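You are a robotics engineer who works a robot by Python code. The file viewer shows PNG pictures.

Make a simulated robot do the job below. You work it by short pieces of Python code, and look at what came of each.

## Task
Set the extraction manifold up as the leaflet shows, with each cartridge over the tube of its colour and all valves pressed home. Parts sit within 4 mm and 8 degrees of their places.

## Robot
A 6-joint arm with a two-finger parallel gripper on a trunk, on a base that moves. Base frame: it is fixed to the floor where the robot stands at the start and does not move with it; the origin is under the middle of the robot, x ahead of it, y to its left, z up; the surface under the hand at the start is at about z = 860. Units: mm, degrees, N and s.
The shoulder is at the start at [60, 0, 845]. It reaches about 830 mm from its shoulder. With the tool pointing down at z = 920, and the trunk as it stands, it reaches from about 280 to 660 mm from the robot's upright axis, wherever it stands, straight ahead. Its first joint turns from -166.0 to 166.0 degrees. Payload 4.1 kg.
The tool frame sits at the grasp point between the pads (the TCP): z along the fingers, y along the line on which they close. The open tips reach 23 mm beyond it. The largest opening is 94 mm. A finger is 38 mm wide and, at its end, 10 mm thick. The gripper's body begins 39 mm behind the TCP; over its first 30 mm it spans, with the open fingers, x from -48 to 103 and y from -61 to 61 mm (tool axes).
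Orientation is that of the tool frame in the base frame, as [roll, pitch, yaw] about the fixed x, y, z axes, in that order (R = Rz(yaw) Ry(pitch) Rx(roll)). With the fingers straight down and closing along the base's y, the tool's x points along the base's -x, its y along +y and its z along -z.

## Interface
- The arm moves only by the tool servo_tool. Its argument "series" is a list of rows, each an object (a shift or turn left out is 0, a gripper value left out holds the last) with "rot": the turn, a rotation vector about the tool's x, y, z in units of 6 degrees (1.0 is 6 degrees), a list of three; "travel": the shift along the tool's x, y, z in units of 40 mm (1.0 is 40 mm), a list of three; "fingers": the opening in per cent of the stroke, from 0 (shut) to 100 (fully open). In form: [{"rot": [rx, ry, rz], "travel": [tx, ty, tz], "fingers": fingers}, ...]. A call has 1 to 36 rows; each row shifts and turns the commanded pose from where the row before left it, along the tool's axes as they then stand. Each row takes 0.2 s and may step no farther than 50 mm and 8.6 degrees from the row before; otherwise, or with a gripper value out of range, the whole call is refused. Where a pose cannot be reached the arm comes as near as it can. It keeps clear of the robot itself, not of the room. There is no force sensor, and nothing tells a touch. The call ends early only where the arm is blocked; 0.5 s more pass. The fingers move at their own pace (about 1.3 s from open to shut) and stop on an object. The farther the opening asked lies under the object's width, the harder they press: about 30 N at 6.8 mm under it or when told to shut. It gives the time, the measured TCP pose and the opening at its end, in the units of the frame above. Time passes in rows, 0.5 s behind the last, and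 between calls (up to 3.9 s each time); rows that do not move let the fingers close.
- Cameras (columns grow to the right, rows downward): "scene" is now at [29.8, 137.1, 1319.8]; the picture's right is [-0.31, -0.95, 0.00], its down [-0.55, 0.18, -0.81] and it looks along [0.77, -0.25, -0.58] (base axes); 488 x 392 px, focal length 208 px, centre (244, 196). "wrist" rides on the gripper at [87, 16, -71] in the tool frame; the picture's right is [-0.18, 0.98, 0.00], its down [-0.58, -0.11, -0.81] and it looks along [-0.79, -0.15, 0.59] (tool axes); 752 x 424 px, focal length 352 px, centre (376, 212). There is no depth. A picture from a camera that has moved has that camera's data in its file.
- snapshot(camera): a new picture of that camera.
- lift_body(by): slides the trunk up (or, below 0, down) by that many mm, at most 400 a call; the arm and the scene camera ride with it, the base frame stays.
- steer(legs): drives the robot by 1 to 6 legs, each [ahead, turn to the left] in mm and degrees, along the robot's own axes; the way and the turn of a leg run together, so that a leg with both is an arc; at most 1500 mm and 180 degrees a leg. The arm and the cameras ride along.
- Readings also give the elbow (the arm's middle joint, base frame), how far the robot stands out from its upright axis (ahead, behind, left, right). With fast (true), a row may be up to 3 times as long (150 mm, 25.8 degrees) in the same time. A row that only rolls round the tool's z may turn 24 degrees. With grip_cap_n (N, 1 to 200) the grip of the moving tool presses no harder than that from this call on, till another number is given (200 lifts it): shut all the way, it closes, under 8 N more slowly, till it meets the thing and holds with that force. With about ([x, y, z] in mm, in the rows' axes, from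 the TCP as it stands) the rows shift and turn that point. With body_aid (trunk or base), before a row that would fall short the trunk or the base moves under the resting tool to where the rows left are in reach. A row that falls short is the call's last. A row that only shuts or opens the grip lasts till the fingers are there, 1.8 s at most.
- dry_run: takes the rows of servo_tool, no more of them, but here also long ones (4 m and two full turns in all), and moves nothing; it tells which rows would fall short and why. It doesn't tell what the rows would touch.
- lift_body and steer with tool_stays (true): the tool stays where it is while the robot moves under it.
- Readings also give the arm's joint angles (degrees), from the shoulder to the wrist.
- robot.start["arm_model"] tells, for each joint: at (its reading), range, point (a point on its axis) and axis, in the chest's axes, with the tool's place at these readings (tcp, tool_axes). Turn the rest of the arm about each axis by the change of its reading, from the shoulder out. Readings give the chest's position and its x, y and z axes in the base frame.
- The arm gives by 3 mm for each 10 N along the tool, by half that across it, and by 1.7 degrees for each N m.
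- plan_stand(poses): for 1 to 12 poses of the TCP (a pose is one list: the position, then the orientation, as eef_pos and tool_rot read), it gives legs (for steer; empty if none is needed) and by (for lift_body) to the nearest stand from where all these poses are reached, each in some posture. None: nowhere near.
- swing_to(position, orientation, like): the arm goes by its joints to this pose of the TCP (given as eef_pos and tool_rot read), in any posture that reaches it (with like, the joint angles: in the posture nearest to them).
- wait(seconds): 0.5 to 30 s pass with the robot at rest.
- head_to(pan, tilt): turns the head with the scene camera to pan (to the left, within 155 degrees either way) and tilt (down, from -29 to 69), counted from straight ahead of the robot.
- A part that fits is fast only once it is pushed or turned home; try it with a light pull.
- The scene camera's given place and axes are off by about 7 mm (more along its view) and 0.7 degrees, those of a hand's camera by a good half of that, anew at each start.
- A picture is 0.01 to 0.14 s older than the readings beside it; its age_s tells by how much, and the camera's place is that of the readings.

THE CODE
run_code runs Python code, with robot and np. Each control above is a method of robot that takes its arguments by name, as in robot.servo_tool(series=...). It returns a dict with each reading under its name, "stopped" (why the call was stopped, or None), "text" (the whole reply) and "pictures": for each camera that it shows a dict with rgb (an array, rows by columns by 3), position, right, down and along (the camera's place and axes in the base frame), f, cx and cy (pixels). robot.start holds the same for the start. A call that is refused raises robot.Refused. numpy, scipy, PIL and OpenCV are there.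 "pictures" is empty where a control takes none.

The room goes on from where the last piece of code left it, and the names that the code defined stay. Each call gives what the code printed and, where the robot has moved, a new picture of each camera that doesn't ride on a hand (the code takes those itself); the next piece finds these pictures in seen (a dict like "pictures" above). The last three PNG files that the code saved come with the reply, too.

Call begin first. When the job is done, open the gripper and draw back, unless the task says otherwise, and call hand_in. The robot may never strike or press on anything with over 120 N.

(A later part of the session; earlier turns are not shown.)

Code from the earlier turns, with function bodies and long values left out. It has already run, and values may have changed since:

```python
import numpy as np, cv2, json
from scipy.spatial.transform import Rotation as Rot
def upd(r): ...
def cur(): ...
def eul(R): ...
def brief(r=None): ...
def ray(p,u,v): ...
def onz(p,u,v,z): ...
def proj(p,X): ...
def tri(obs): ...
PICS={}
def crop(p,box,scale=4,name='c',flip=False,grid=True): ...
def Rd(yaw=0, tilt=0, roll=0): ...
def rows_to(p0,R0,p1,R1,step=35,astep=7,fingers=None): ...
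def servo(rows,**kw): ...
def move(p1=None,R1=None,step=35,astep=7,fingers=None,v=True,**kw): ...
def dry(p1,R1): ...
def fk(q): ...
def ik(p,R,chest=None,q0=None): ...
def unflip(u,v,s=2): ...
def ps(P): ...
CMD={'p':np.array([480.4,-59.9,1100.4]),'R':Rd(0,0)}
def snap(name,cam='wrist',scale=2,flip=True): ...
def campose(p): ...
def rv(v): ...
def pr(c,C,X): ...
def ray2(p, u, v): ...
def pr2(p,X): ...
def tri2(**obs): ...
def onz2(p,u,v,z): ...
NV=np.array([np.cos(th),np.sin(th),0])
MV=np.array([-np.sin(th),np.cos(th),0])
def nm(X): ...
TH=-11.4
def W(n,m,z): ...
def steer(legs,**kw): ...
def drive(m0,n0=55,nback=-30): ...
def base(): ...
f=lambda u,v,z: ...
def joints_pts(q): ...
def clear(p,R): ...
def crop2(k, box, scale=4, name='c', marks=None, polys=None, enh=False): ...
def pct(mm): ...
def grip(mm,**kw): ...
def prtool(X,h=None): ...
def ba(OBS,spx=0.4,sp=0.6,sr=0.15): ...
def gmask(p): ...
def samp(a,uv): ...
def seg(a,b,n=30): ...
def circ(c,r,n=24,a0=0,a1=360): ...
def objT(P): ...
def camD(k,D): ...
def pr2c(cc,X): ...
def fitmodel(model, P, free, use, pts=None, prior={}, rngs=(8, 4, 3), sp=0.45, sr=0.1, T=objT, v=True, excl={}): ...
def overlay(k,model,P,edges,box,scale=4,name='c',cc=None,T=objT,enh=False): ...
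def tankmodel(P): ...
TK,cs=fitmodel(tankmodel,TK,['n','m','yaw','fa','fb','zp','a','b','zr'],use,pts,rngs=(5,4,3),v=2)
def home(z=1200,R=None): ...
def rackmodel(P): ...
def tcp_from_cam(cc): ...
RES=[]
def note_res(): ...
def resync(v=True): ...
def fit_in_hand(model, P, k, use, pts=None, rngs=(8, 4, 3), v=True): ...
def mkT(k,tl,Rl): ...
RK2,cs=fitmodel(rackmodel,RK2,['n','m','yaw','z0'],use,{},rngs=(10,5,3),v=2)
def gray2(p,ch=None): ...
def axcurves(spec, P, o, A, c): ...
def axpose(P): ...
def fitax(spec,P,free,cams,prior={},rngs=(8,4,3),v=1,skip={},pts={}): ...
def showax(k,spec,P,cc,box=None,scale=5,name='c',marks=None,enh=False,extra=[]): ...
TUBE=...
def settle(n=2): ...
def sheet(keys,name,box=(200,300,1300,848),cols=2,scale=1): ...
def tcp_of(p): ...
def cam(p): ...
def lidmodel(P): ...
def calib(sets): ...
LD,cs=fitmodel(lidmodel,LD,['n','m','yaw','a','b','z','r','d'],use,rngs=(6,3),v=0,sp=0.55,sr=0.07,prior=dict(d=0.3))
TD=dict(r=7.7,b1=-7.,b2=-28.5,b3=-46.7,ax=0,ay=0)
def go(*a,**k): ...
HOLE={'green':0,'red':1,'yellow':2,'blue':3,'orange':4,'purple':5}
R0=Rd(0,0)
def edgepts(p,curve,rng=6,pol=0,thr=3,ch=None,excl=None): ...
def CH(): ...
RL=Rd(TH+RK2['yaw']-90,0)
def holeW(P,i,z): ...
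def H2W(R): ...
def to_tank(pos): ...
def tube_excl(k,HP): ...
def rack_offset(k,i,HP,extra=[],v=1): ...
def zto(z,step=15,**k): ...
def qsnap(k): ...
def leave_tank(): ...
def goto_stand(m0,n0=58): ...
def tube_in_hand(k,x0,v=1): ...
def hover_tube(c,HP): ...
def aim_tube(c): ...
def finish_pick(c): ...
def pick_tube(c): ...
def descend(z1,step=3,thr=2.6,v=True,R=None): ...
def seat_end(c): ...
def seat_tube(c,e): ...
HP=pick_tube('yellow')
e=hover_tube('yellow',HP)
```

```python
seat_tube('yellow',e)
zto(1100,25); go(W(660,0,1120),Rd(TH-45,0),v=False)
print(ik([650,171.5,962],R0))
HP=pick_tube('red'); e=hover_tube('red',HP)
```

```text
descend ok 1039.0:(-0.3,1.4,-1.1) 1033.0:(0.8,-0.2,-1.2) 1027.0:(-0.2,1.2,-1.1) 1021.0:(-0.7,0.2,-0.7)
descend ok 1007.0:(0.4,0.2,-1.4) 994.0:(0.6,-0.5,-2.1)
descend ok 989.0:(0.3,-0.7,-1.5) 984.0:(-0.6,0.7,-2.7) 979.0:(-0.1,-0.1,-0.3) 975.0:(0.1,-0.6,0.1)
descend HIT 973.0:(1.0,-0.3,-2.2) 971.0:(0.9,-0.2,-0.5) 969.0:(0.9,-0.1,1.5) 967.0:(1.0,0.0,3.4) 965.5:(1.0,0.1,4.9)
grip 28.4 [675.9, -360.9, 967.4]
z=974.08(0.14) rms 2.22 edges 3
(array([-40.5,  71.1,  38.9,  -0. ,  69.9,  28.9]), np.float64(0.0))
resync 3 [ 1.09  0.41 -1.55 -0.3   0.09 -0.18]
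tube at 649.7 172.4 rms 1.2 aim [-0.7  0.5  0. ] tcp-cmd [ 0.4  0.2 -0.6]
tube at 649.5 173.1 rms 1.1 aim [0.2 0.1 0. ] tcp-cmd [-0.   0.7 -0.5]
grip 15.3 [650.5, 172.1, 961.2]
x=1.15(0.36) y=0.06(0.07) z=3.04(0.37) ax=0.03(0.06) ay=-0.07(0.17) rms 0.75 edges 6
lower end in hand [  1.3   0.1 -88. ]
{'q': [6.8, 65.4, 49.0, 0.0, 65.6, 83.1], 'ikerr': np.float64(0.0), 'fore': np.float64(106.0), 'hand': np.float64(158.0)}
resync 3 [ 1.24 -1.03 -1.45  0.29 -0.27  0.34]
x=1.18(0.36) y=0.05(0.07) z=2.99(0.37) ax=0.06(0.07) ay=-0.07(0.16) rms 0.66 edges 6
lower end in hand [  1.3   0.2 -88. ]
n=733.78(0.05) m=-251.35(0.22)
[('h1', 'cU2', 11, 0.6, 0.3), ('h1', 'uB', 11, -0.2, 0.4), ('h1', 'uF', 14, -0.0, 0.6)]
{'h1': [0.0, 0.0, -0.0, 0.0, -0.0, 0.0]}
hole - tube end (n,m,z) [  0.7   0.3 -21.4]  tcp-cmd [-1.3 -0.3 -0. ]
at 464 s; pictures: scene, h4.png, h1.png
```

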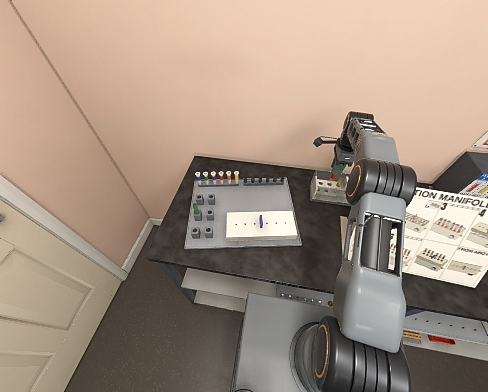

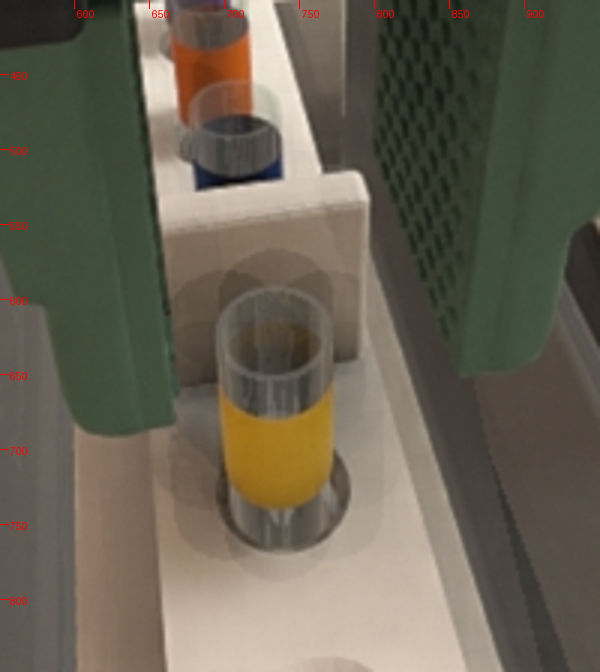

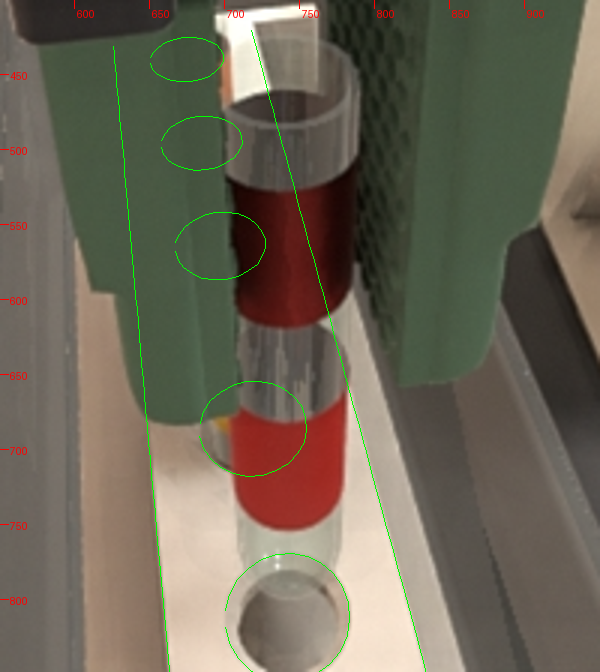

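```python
seat_tube('red',e)
zto(1100,25); go(W(640,50,1120),Rd(TH-45,0),v=False)
HP=pick_tube('green'); e=hover_tube('green',HP)
```

```text
descend ok 1039.0:(0.7,0.8,-0.5) 1033.0:(0.3,0.5,-1.6) 1027.0:(-0.7,0.5,-1.6) 1021.0:(-0.4,-0.0,-0.7)
descend ok 1007.0:(-0.3,0.7,-2.5) 994.0:(-2.0,-0.3,-1.3)
descend ok 989.0:(-1.8,0.2,-0.5) 984.0:(0.2,0.4,-0.4) 979.0:(-0.1,-0.7,-1.6) 975.0:(-1.2,0.1,0.2)
descend HIT 973.0:(-0.5,-0.6,-0.4) 971.0:(-0.9,0.2,0.2) 969.0:(-1.0,-0.3,0.7) 967.0:(-1.1,-0.3,2.6) 965.5:(-1.0,-0.2,4.1)
grip 28.2 [682.2, -329.9, 968.3]
z=972.13(0.15) rms 2.48 edges 3
resync 3 [ 1.39  1.09 -1.24 -0.21  0.06 -0.33]
tube at 570.2 222.3 rms 0.4 aim [0.3 0.8 0. ] tcp-cmd [-0.4  0.4 -0.7]
tube at 569.9 222.4 rms 0.4 aim [-0.1  0.   0. ] tcp-cmd [-0.6  0.4 -1.8]
grip 15.0 [575.3, 223.0, 959.9]
x=-5.16(0.36) y=0.04(0.07) z=4.25(0.40) ax=-0.06(0.06) ay=0.20(0.17) rms 0.76 edges 6
lower end in hand [ -5.5  -0.1 -86.7]
{'q': [4.1, 64.2, 51.3, 0.0, 64.5, 85.7], 'ikerr': np.float64(0.0), 'fore': np.float64(125.0), 'hand': np.float64(171.0)}
resync 3 [ 3.04 -0.87 -1.18 -0.05  0.23  0.28]
x=-4.77(0.34) y=0.01(0.06) z=3.77(0.38) ax=-0.02(0.05) ay=0.28(0.16) rms 0.41 edges 6
lower end in hand [ -5.2  -0.  -87.2]
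n=734.51(0.07) m=-249.75(0.29)
[('h1', 'cU1', 6, 0.4, 0.7), ('h1', 'uB', 11, -0.2, 0.4), ('h1', 'uF', 26, -2.0, 1.5)]
{'h1': [0.0, -0.0, 0.0, 0.0, -0.0, 0.0]}
hole - tube end (n,m,z) [ -0.2  -1.4 -21.8]  tcp-cmd [-0.2  2.7 -0.4]
at 497 s; pictures: scene, h4.png, h1.png
```

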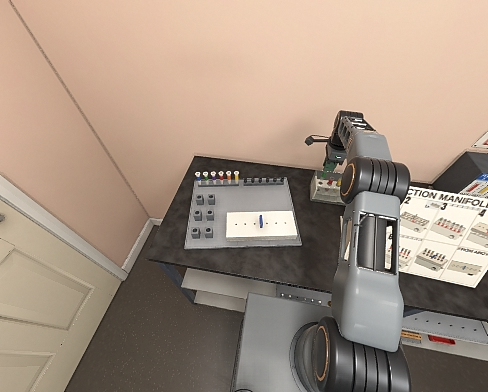

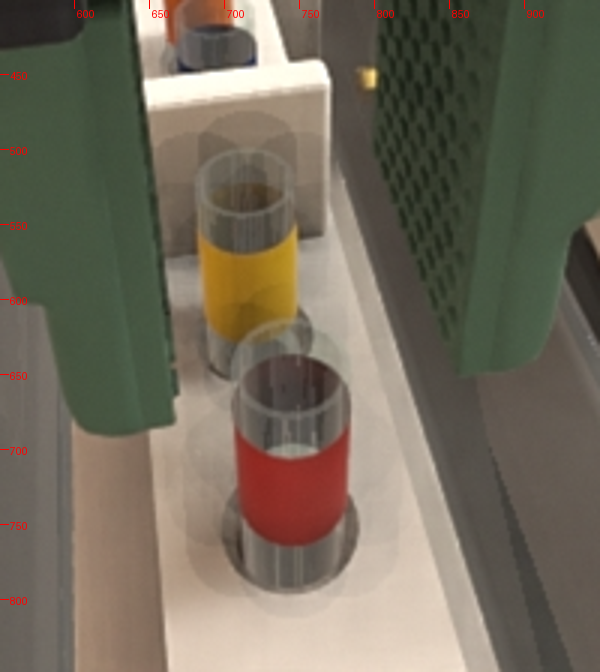

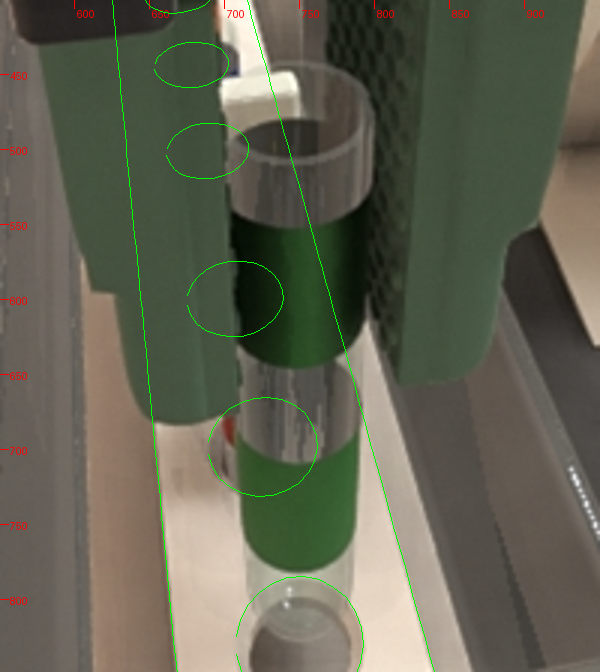

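```python
seat_tube('green',W(-0.2,-1.6,0))
zto(1060,20)
go(W(670,-200,1075),Rd(TH-25,0),fingers=100,pad=1,v=False); snap('k3')
go(W(720,-120,1050),Rd(TH-90,0),pad=1,v=False); snap('k4')
```

```text
descend ok 1039.0:(-0.9,1.9,-0.3) 1033.0:(-0.1,1.0,-0.7) 1027.0:(-2.1,1.4,-0.5) 1021.0:(-1.2,2.0,0.1)
descend ok 1007.0:(-1.5,0.7,-0.4) 994.0:(-1.8,1.2,-0.1)
descend ok 989.0:(-1.0,0.5,0.8) 984.0:(-0.8,0.6,-0.5) 979.0:(-0.7,1.6,0.0) 975.0:(-1.4,1.1,0.3)
descend HIT 973.0:(0.2,-0.2,0.6) 971.0:(1.0,-0.1,-0.3) 969.0:(0.1,2.2,-0.2) 967.0:(-0.3,1.4,2.2) 965.0:(-0.4,1.5,4.1) 963.5:(-0.3,1.5,5.6)
grip 28.2 [687.1, -303.0, 968.7]
z=973.18(0.20) rms 2.36 edges 2
at 517 s; pictures: scene, h4.png, k3.png, k4.png
```

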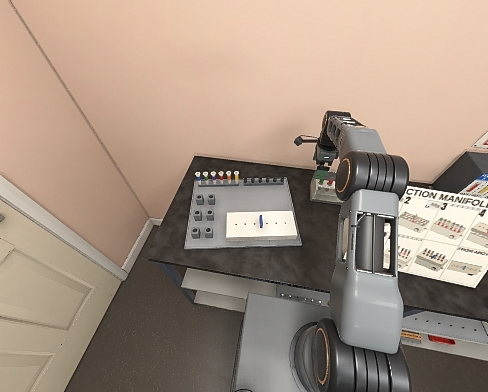

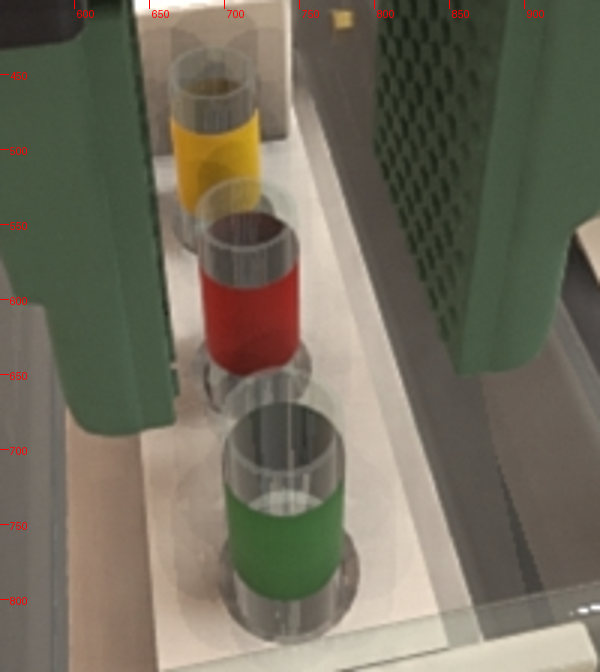

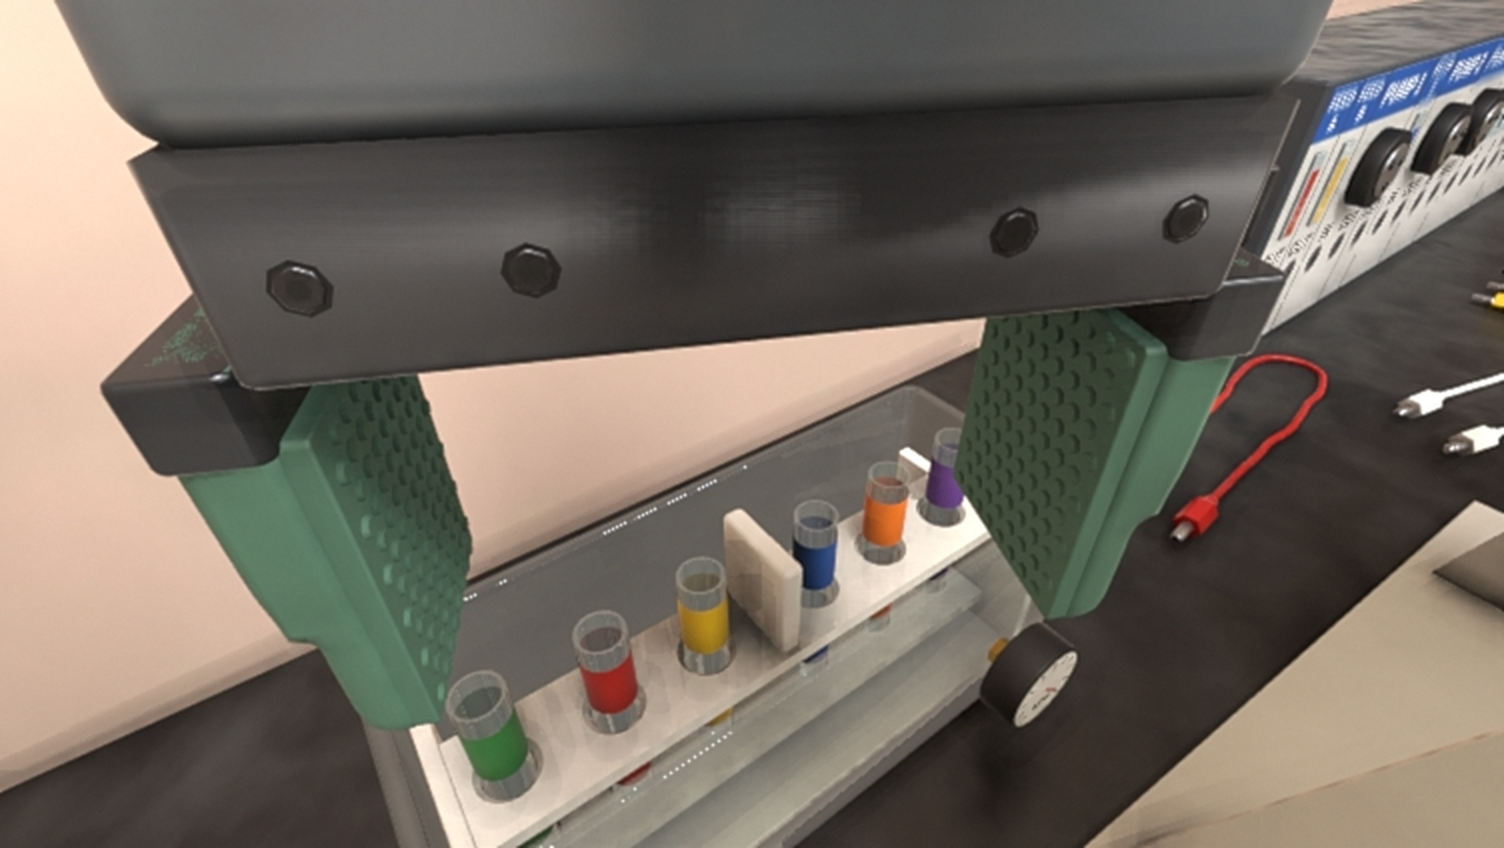

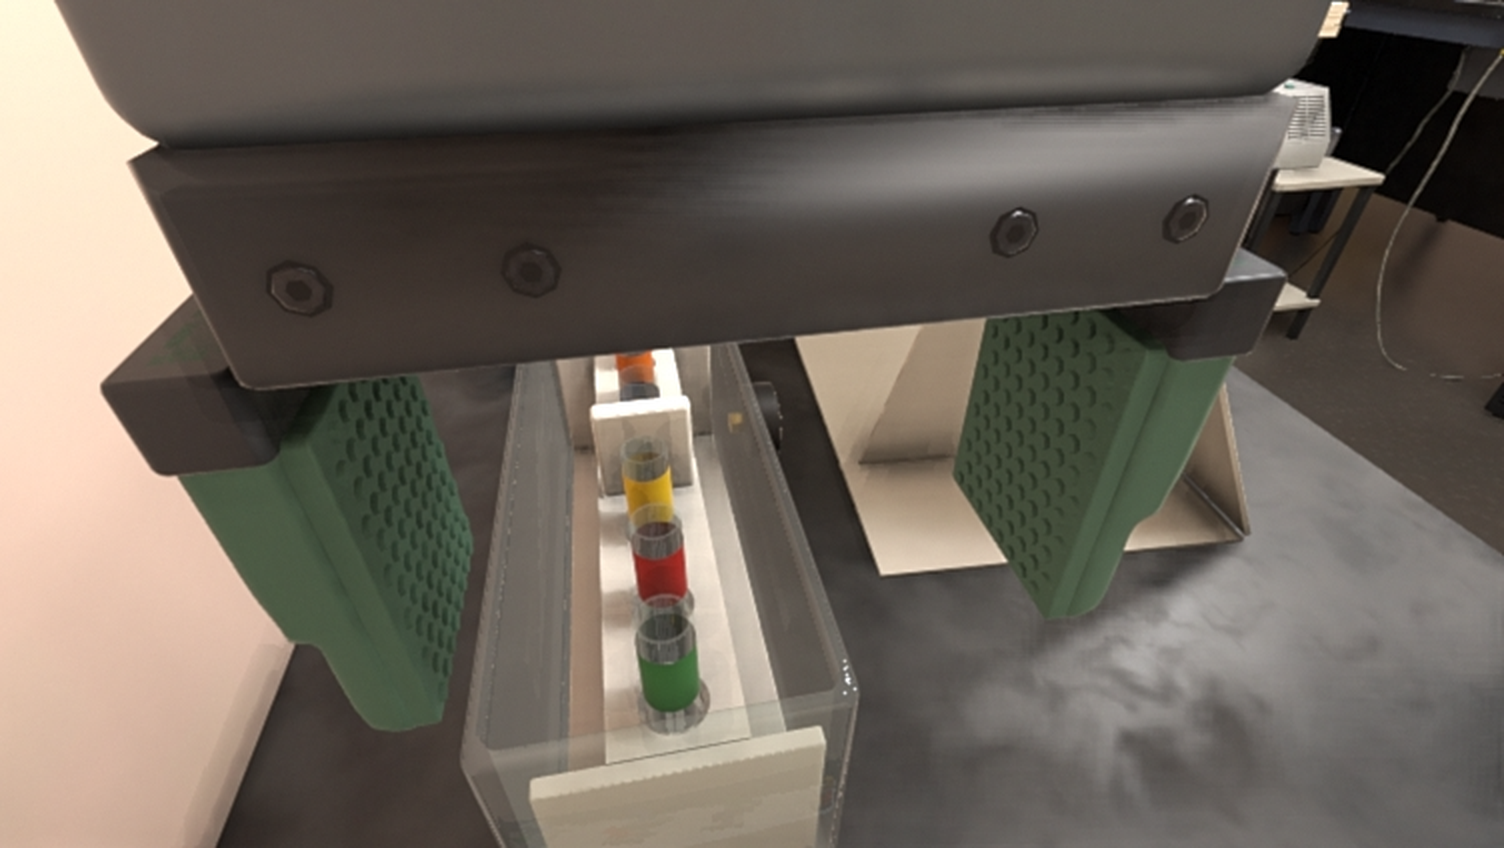

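```python
pts={'t12':dict(pBR=(552,374.5),pFR=(679,362),pFL=(757,792),pBL=(548,832)),'t13':dict(pBR=(606,577),pFR=(764.5,554)),'t14':dict(pFL=(635,458.5),pBL=(761.5,443.5))}
use={'t12':['oB','oF'],'t13':['oB','oF','oR'],'t14':['oB','oF'],'k1':['oB','oF','oR'],'k2':['oB','oF'],'k3':['oB'],'k4':['oB','oF'],'r9':['oB','oL','oR'],'r10':['oB','oL','oR']}
TK2,cs=fitmodel(tankmodel,TK,['n','m','yaw','fa','fb','zp','a','b','zr'],use,pts,rngs=(8,5,3),v=2,sp=.55,sr=.07)
RK3,cs2=fitmodel(rackmodel,RK2,['n','m','yaw','z0'],{'k1':['cU3','cU5','cU6','uB','eR'],'k2':['cU1','cU2','cU3','uB'],'k3':['uF','uB'],'r10':['cU1','cU2','cU5','cU6','uB','eR','eL']},{},rngs=(6,3),v=1,sp=.55,sr=.07)
for c,i in HOLE.items():
    X=holeW(RK3,i,0); print(c,end=' '); P=fitax([(*s[:6],'v') for s in TUBE[:4]],dict(TD,x=X[0],y=X[1],z=973),['x','y','z'],{'k3':cam('k3')},prior=dict(x=.4,y=.4),rngs=(5,3))
E=['oB','oF','oL','oR']
overlay('k4',tankmodel,TK2,E,(420,330,900,848),4,'c1',cs['k4']);
```

```text
n=735.84(0.32) m=-251.67(0.43) yaw=-0.32(0.04) fa=34.01(0.17) fb=110.14(0.42) zp=861.33(0.86) a=47.61(0.23) b=123.85(0.82) zr=966.36(0.70)
[('t12', 'oB', 3, -0.2, 0.2), ('t12', 'oF', 28, -0.1, 0.2), ('t13', 'oB', 36, 0.1, 0.3), ('t13', 'oF', 41, -0.1, 0.5), ('t14', 'oB', 42, -0.0, 0.2), ('t14', 'oF', 41, 0.1, 0.4), ('k1', 'oB', 6, 0.0, 0.1), ('k1', 'oF', 42, -0.0, 0.1), ('k1', 'oR', 30, -0.0, 0.3), ('k2', 'oB', 5, 0.1, 0.2), ('k2', 'oF', 43, -0.1, 0.1), ('k3', 'oB', 51, 0.0, 0.2), ('k4', 'oB', 42, 0.1, 0.3), ('k4', 'oF', 41, -0.1, 0.2), ('r9', 'oB', 34, 0.2, 1.4), ('r9', 'oL', 4, 0.1, 0.4), ('r9', 'oR', 22, 0.0, 0.3), ('r10', 'oR', 20, 0.0, 0.2), ('t12', 'pBR', [0.2, -0.3]), ('t12', 'pFR', [1.0, -0.1]), ('t12', 'pFL', [0.2, -0.3]), ('t12', 'pBL', [0.3, 0.3]), ('t13', 'pBR', [0.3, -0.2]), ('t13', 'pFR', [-0.1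, 0.5]), ('t14', 'pFL', [0.1, -0.1]), ('t14', 'pBL', [0.2, -0.0])]
{'t12': [0.37, -0.16, 0.64, -0.03, 0.03, 0.02], 't13': [-0.69, 0.36, -0.15, 0.04, 0.02, -0.01], 't14': [-0.26, 0.08, 0.41, 0.04, -0.01, 0.04], 'k1': [-0.15, -0.1, 0.22, -0.02, 0.0, -0.01], 'k2': [0.47, -0.07, -0.29, 0.01, -0.02, 0.02], 'k3': [-0.9, 0.1, -1.15, 0.01, 0.07, -0.0], 'k4': [0.49, -0.08, -0.27, 0.01, -0.02, 0.02], 'r9': [0.25, -0.17, 0.52, 0.13, -0.02, -0.04], 'r10': [0.02, 0.09, -0.19, 0.01, -0.0, 0.0]}
n=734.75(0.34) m=-250.80(0.46) yaw=-0.27(0.06) z0=872.45(0.42)
green x=690.12(0.35) y=-296.81(0.09) z=972.38(0.55) rms 0.31 edges 4
red x=682.66(0.38) y=-332.91(0.21) z=971.06(0.64) rms 0.56 edges 4
yellow x=675.25(0.35) y=-367.72(0.31) z=972.95(0.62) rms 0.97 edges 4
blue x=665.55(0.34) y=-414.99(0.47) z=971.44(0.64) rms 0.80 edges 4
orange x=658.25(0.24) y=-450.06(0.42) z=972.61(0.48) rms 0.61 edges 4
purple x=650.44(0.25) y=-485.33(0.48) z=972.73(0.46) rms 0.73 edges 3
at 517 s; pictures: c1.png
```

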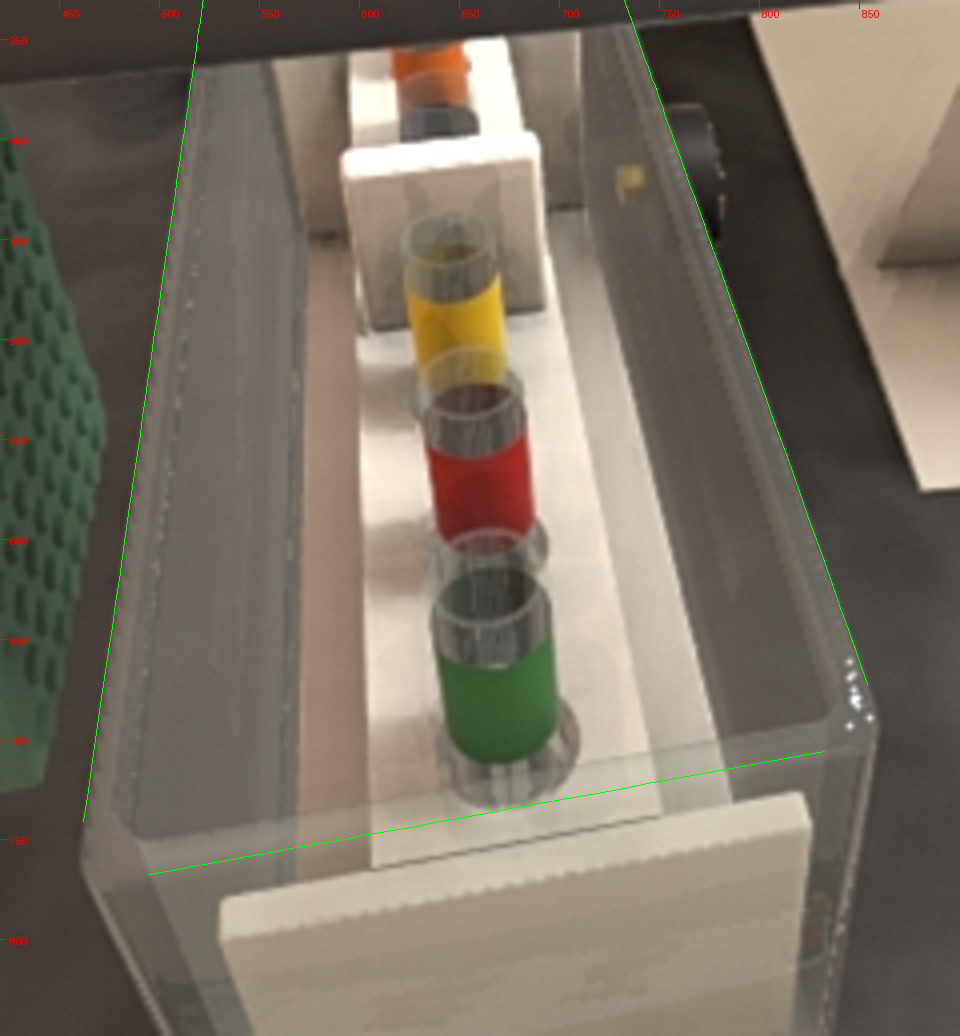

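```python
TK=TK2; RK2=RK3
for o in (dict(cal3=(737,640),cal4=(637,582),e1=(1330,531)),dict(cal3=(732,502),cal4=(744,499),e1=(1247,465))):
    print(tri2(**o))
print(objT(LD)[0],LD)
print('lid bottom',tri2(b2=(272,810),e1=(1010,780)))
go(W(690,-90,1110),Rd(TH-45,0),v=False)
goto_stand(-170)
RLd=Rd(TH+LD['yaw'],0); RES.clear()
c0=objT(LD)[0]
go(c0+[0,0,1050],RLd,fingers=pct(28),v=False); go(c0+[0,0,990],RLd,v=False); go(c0+[0,0,975],RLd,v=False); resync(); go(c0+[0,0,960],RLd,pad=1); qsnap('d1')
LE=[('c1',-1),('c2',-1),('c5',-1),('c6',-1),('B',1),('R',1),('L',1)]
P,cs=fitmodel(lidmodel,LD,['n','m','yaw','z'],{'d1':LE},rngs=(8,4,3),sp=.001,sr=.001,v=2)
print('aim',nm(objT(P)[0]-tcp_of(PICS['d1'])[0]))
overlay('d1',lidmodel,P,list(lidmodel(P)),(0,330,1504,848),2,'d1');
```

```text
(array([495.9, -33.1, 930. ]), [[-29.1, -1.2], [12.7, 14.1], [11.3, -3.6]])
(array([536.5, -34.3, 928.6]), [[-29.0, 1.1], [14.4, 12.5], [11.2, -4.1]])
[517.26850532 -28.39766427   0.        ] {'n': np.float64(512.6764120937638), 'm': np.float64(74.40450531039382), 'yaw': np.float64(11.584186731383484), 'a': np.float64(54.94341872569284), 'b': np.float64(131.82895519755144), 'z': np.float64(900.0908000371638), 'r': np.float64(3.0949946774813917), 'd': 1.9100235248738355}
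lid bottom (array([460.5, 102.5, 869.4]), [[-0.2, 1.6], [-0.7, -1.5]])
steer [[-89.8, 0.0], [0.0, 90.2], [-55.8, 0.0], [0.0, -90.0]] -> [ -30.1 -170.4  -10.8] t 530.4 stop None
steer [[88.1, 0.0]] -> [  56.3 -167.8  -10.8] t 531.5 stop None
resync 3 [ 0.57  0.85 -3.24  0.03  0.03  0.11]
go [517.3 -28.4 960. ] err [-1.3 -0.5  0.2] [-0.  -0.   0.1] grip 28.0 J [-30.8, 38.1, 0.0, 102.7, 0.1, 39.2, 19.7] t 537.3 chest [23.5, -177.3, 1153.5]
n=512.61(0.05) m=74.38(0.04) yaw=11.62(0.03) z=899.65(0.05)
[('d1', 'c1', 20, 0.4, 0.2), ('d1', 'c2', 20, 0.5, 0.3), ('d1', 'c5', 19, 0.3, 0.3), ('d1', 'c6', 19, 0.1, 0.2), ('d1', 'B', 43, -0.2, 0.3), ('d1', 'R', 29, 0.1, 0.3), ('d1', 'L', 16, 0.1, 0.2)]
{'d1': [0.0, -0.0, -0.0, -0.0, 0.0, -0.0]}
aim [   1.     1.1 -960.5]
at 537 s; pictures: scene, d1.png
```

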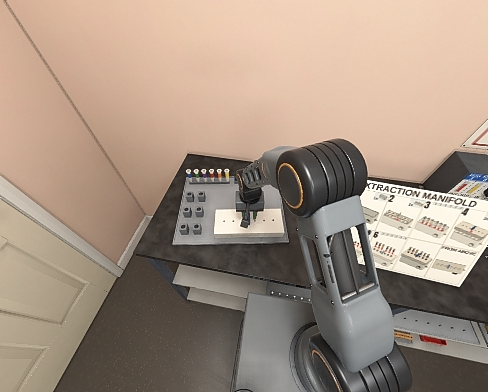

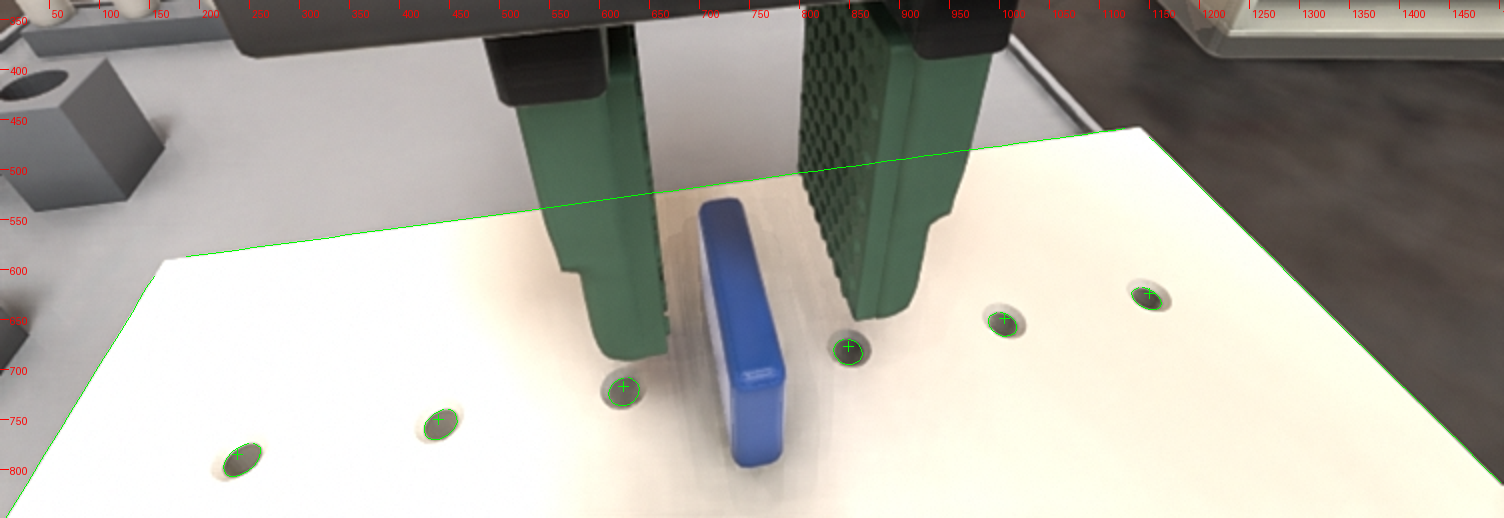

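```python
go(CMD['p']+W(1.0,1.1,0),v=False); zto(926,10,pad=1)
grip(0,grip_cap_n=200); qsnap('d2')
zto(945,4,pad=1); brief(); zto(1065,15,pad=2); brief(); qsnap('d3')
def in_hand(model,P,k,use,tl,Rl,pts=None,v=2):
    Q=dict(P); Q.update(dx=0,dy=0,dz=0,rx=0,ry=0,rz=0)
    T=mkT(k,tl,Rl)
    Q,_=fitmodel(model,Q,['dx','dy','dz','rx','ry','rz'],{k:use},pts,T=T,sp=.001,sr=.001,v=v)
    return Q,T
LDz=dict(LD,z=0.)
tl=np.array([0,0,26.]); Rl=RLd.T@objT(LD)[1]
for k in ('d2','d3'):
    Q,T=in_hand(lidmodel,LDz,k,[('c1',-1),('c2',-1),('c5',-1),('c6',-1),('B',0),('R',0),('L',0)],tl,Rl)
overlay('d3',lidmodel,Q,list(lidmodel(Q)),(0,330,1504,848),2,'d3',T=T);
```

```text
grip 10.0 [518.6, -30.9, 927.4]
t 541.3 pos [517.8, -28.7, 946.4] rot [-180.0, 0.0, -179.7] grip 10.0 J [-30.8, 40.3, 0.0, 102.0, 0.1, 37.8, 19.7] stop None trunk [-583.0, 7.0]
t 543.5 pos [517.6, -29.7, 1065.4] rot [-180.0, -0.1, -179.7] grip 10.0 J [-30.7, 26.6, 0.0, 100.3, 0.0, 53.3, 19.7] stop None trunk [-583.0, 7.0]
dx=0.84(0.06) dy=0.04(0.08) dz=1.60(0.05) rx=-0.02(0.03) ry=0.09(0.09) rz=0.12(0.04)
[('d2', 'c1', 20, 0.5, 0.5), ('d2', 'c2', 20, 0.6, 0.3), ('d2', 'c5', 20, 0.3, 0.3), ('d2', 'c6', 20, 0.1, 0.6), ('d2', 'B', 45, -0.2, 0.4), ('d2', 'R', 23, -0.1, 0.5), ('d2', 'L', 7, -0.0, 0.1)]
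{'d2': [0.0, 0.0, -0.0, 0.0, 0.0, -0.0]}
dx=0.82(0.06) dy=0.01(0.08) dz=1.62(0.05) rx=-0.03(0.03) ry=0.07(0.09) rz=0.12(0.04)
[('d3', 'c1', 20, 0.4, 0.5), ('d3', 'c2', 20, 0.5, 0.3), ('d3', 'c5', 20, 0.2, 0.3), ('d3', 'c6', 20, 0.0, 0.7), ('d3', 'B', 45, -0.1, 0.3), ('d3', 'R', 23, -0.3, 0.4), ('d3', 'L', 7, -0.0, 0.1)]
{'d3': [0.0, -0.0, 0.0, -0.0, -0.0, 0.0]}
at 544 s; pictures: scene, d3.png
```

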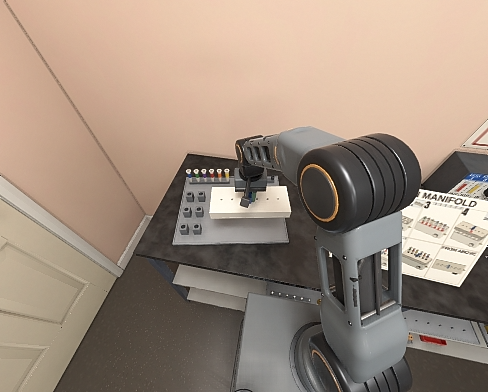

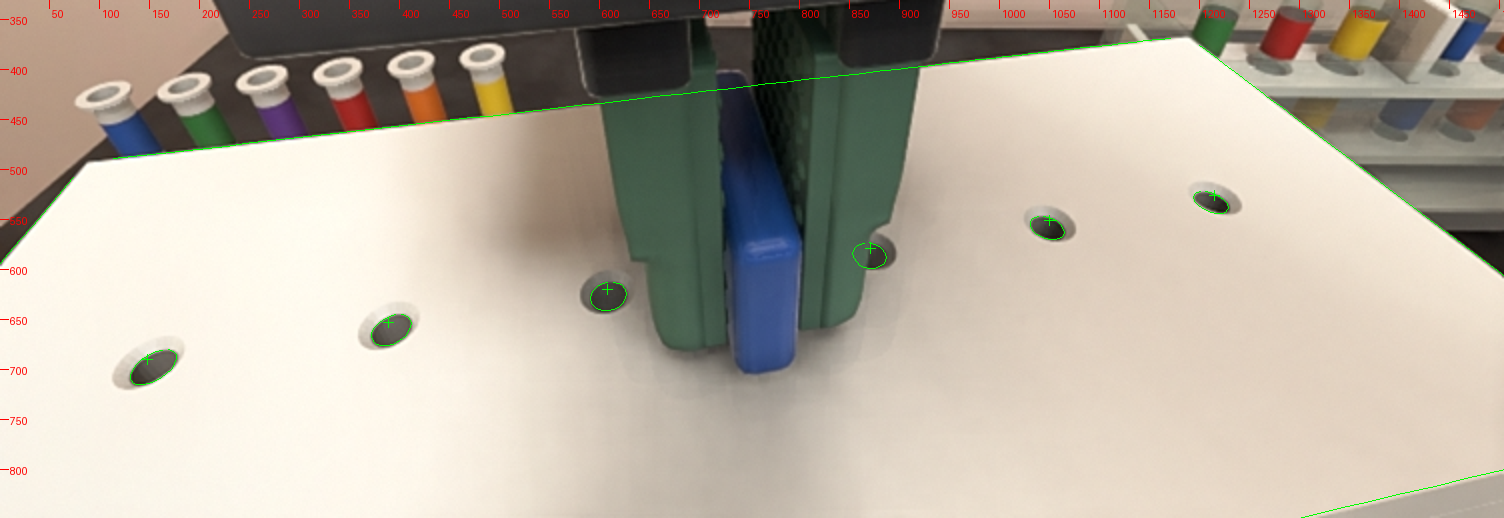

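```python
RT_=Rd(TH+TK['yaw']+0.12,0)
go(W(690,-10,1070),RT_,step=20,v=False)
pos=W(736.6,-251.5,1065)
go(W(733,-120,1068),RT_,step=20,v=False)
go(pos,RT_,step=20,pad=1,v=False); RES.clear()
def avg_here(zs):
    for z in zs:
        zto(z,5); p=qsnap('tmp'); t,R=tcp_of(p); RES[-1]=np.r_[t-CMD['p'],Rot.from_matrix(R@CMD['R'].T).as_rotvec(degrees=True)]
    print(np.round(RES,1).tolist()); resync()
avg_here([1060,1056,1052,1048])
pos[2]=1046; go(pos,RT_,v=False); RES.clear()
avg_here([1044,1042,1040]); pos[2]=1038; go(pos,RT_,v=False)
hit=descend(1005,2,thr=2.4); brief()
qsnap('d4'); Q,T=in_hand(lidmodel,LDz,'d4',[('c1',-1),('c2',-1),('c5',-1),('c6',-1),('B',0),('R',0),('L',0)],tl,Rl,v=1)
print('lid top at',nm(T(Q)[0]),Rot.from_matrix(rv([0,0,-TH])@T(Q)[1]).as_rotvec(degrees=True).round(2))
```

```text
[[-1.5, -1.5, 2.7, -0.4, 0.0, -0.1], [-3.2, -1.4, 2.8, -0.3, 0.1, -0.1], [-1.8, -1.4, 1.9, -0.4, 0.0, -0.1], [-2.4, -2.2, 2.1, -0.3, 0.1, -0.1]]
resync 4 [-2.03 -1.5   2.22 -0.3   0.07 -0.07]
[[0.8, 0.1, -0.1, 0.2, 0.1, -0.1], [-0.5, -0.0, -0.5, 0.2, 0.1, -0.1], [0.2, 0.4, -0.6, 0.2, 0.1, -0.1]]
resync 3 [ 0.14  0.17 -0.37  0.19  0.11 -0.06]
descend HIT 1036.0:(1.1,-0.3,-0.4) 1034.0:(1.2,-1.0,-0.1) 1032.0:(2.1,0.5,0.5) 1030.0:(0.3,0.7,-0.3) 1028.0:(1.2,-0.1,-0.1) 1026.0:(1.3,-0.4,-0.2) 1024.0:(0.2,-0.8,0.8) 1022.0:(0.8,-1.6,2.4) 1020.5:(1.0,-0.4,1.1) 1018.5:(1.0,-0.3,3.1) 1017.0:(1.0,-0.2,4.6)
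t 560.7 pos [673.3, -392.5, 1021.6] rot [-180.0, -0.1, 168.4] grip 10.0 J [8.3, 62.6, 0.0, 44.9, 0.0, 72.6, -7.4] stop None trunk [-583.0, 7.0]
dx=0.82(0.06) dy=0.04(0.08) dz=1.61(0.05) rx=0.03(0.03) ry=0.12(0.09) rz=0.15(0.04)
lid top at [ 737.1 -251.9  993.5] [-0.02  0.23 -0.35]
at 561 s; pictures: scene
```

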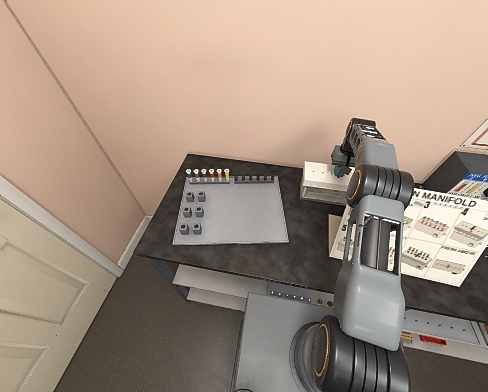

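```python
zto(1023,2); go(CMD['p']+W(-1.2,0.3,0),v=False); descend(1019,2,thr=9); zto(1021.2,2)
grip(28); zto(1065,12); RES.clear()
go(W(690,-190,1090),Rd(TH-40,0),fingers=100,v=False)
go(W(640,-90,1010),Rd(TH-50,5),pad=1,v=False); snap('d5')
go(W(700,-130,1080),RL,v=False)
go(W(733,-230,1075),RL,pad=1,v=False); snap('d6')
```

```text
descend ok 1021.0:(2.4,0.7,0.4) 1019.0:(1.1,0.8,3.1)
grip 27.7 [671.7, -391.2, 1020.8]
at 572 s; pictures: scene, d5.png, d6.png
```

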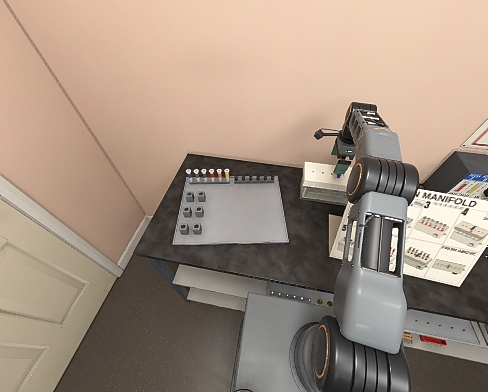

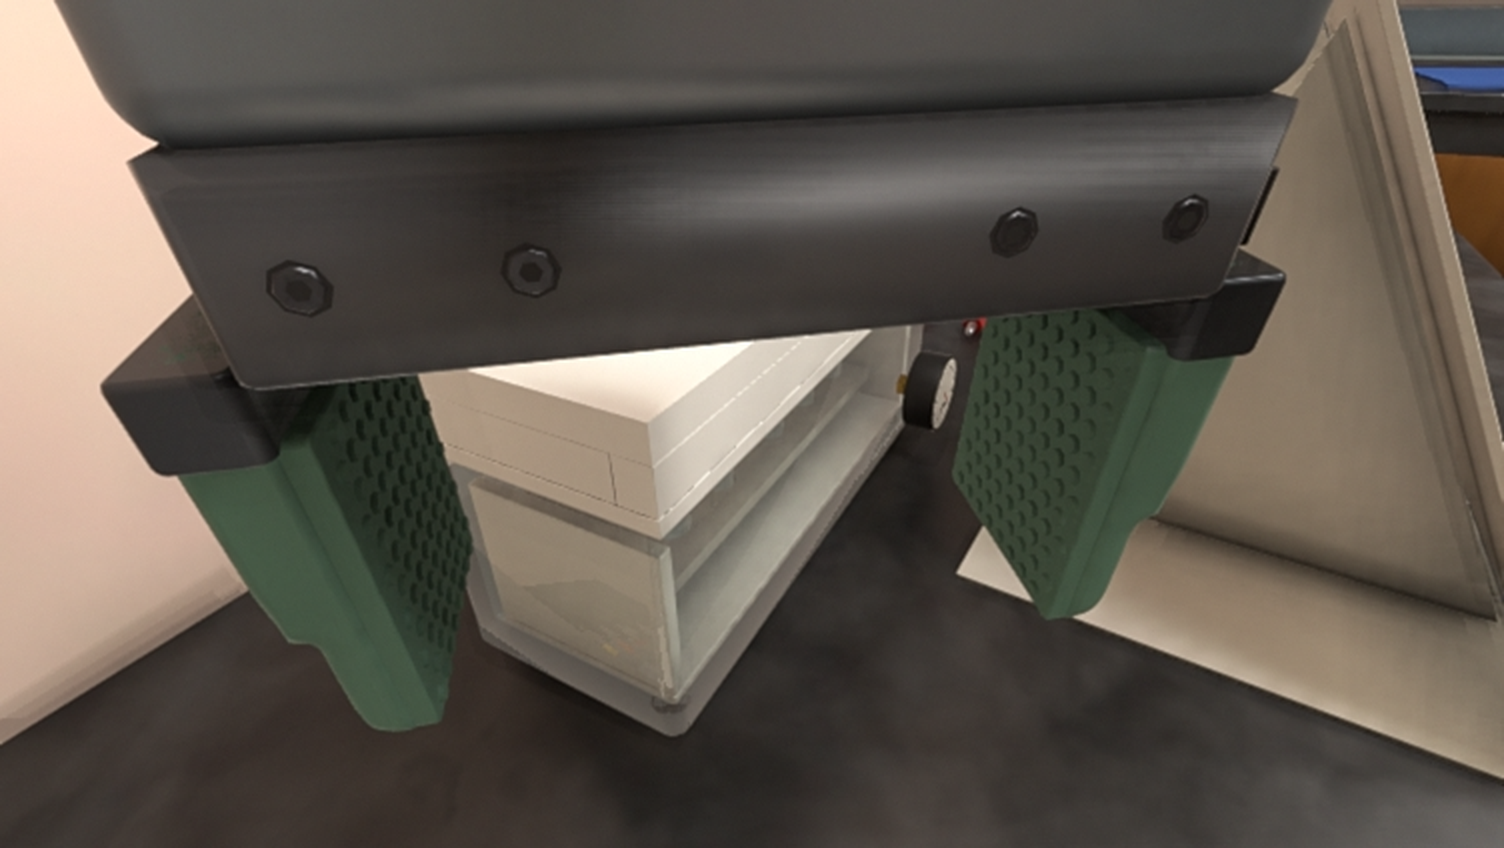

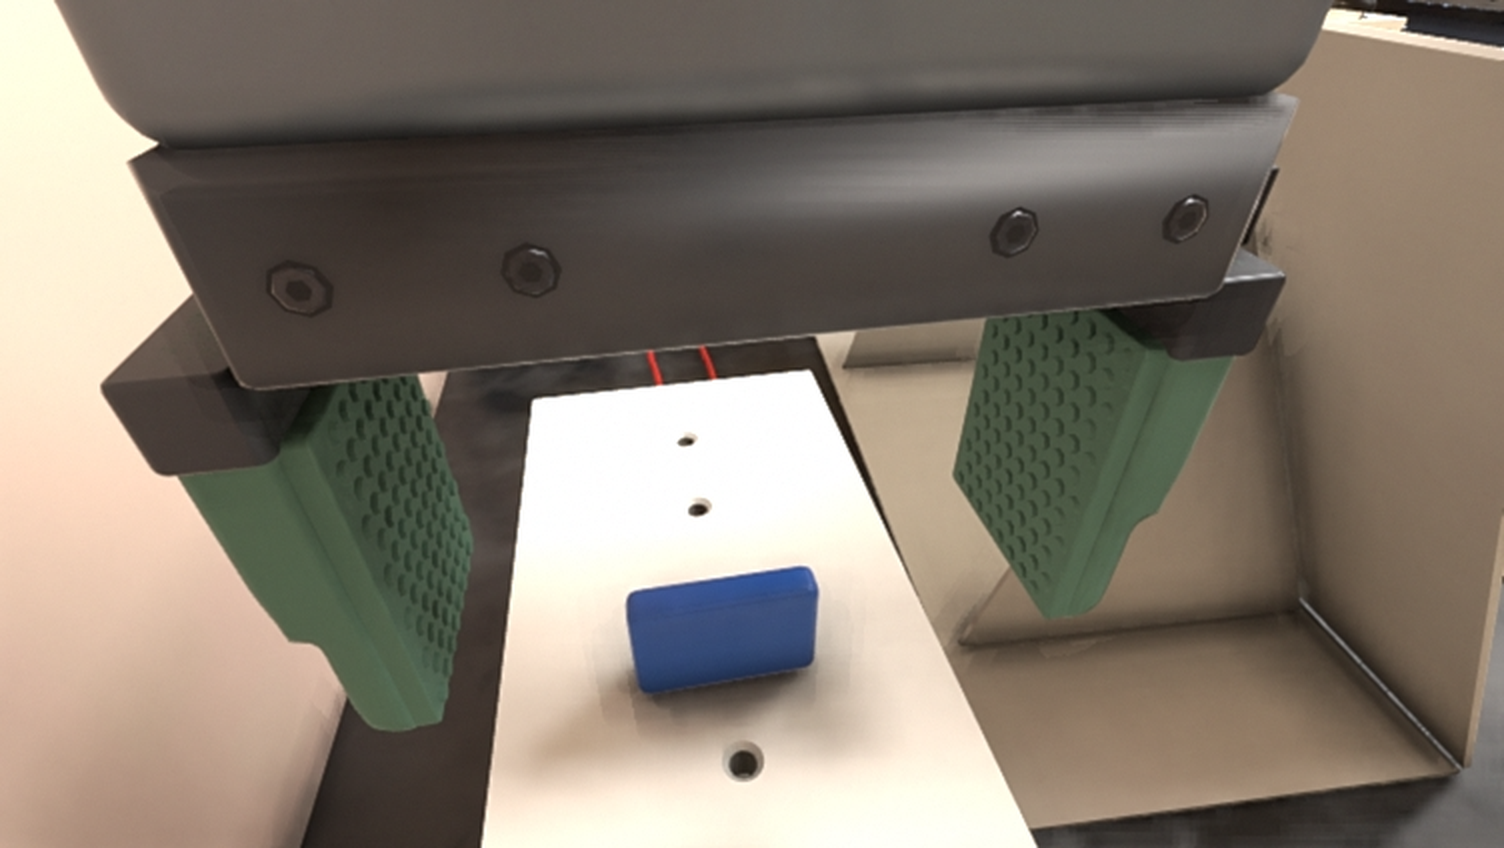

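```python
LD2=dict(LD,n=735.8,m=-251.5,yaw=-0.3,z=993.5)
LD2,cs=fitmodel(lidmodel,LD2,['n','m','yaw','z'],{'d6':[('c3',-1),('c5',-1),('c6',-1),('B',1),('F',1),('R',1)],'d5':[('L',1),('F',1)]},rngs=(8,4,3),v=2,sp=.55,sr=.07)
print(nm(tri2(d5=(650,421),d6=(0,0))[0]) if False else '', [nm(onz2('d5',650,421,993.5))])
VT={1:dict(r1=(582,480),r2=(709,453),r3=(502,555),r5=(529,425)),2:dict(r1=(650,471),r2=(778,474),r3=(572,507)),3:dict(r1=(718,463),r2=(852,495),r3=(632,467)),4:dict(r1=(783,456),r2=(933,518),r3=(685,430)),5:dict(r1=(847,448),r3=(732,398),r5=(940,381)),6:dict(r1=(908,441),r2=(1120,572),r5=(1028,369))}
VP={}
for i,o in VT.items():
    X,e=tri2(**o); VP[i]=X; print(i,X,nm(X),e)
print('yellow cart',tri2(r1=(478,423),r2=(622,360),r3=(243,608)))
sheet([crop2('r3',(460,520,560,620),12,None),crop2('r5',(480,400,580,500),12,None),crop2('l5',(660,725,730,815),12,None)],'c1',cols=3)
```

```text
n=734.43(0.62) m=-250.50(0.51) yaw=-0.32(0.09) z=994.10(0.49)
[('d6', 'c3', 17, 0.1, 0.2), ('d6', 'c5', 20, -0.6, 0.4), ('d6', 'c6', 20, -1.1, 0.3), ('d6', 'B', 43, 0.3, 0.4), ('d6', 'F', 49, 0.2, 0.6), ('d6', 'R', 30, 0.1, 0.2), ('d5', 'L', 13, 0.0, 0.2), ('d5', 'F', 10, 0.0, 0.1)]
{'d6': [-0.39, -0.09, -0.12, 0.03, 0.01, 0.0], 'd5': [0.39, 0.09, 0.12, -0.01, -0.01, 0.01]}
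 [array([ 680.4, -120.2,  993.5])]
1 [715.6   9.9 934.9] [699.5 151.1 934.9] [[15.4, -4.8], [-17.1, 0.9], [-10.5, 24.2], [20.1, -23.3]]
2 [716.6 -20.4 936.4] [706.5 121.6 936.4] [[17.6, -8.3], [-11.8, -3.7], [-5.3, 13.4]]
3 [717.4 -49.  935.5] [712.9  93.8 935.5] [[14.2, -7.6], [-10.5, -2.9], [-3.7, 10.7]]
4 [717.9 -77.9 935.1] [719.1  65.5 935.1] [[12.5, -8.0], [-10.3, -2.7], [-2.3, 9.9]]
5 [710.6 -97.3 938.5] [715.8  45.1 938.5] [[-4.8, -1.1], [-2.7, 18.9], [23.5, -23.4]]
6 [ 753.8 -148.5  902.3] [768.3   3.4 902.3] [[-1.1, -1.1], [0.2, -0.2], [1.6, 1.9]]
yellow cart (array([752.2,  62.7, 943.4]), [[-2.4, 0.0], [1.4, -0.6], [3.1, 0.4]])
at 572 s; pictures: c1.png
```

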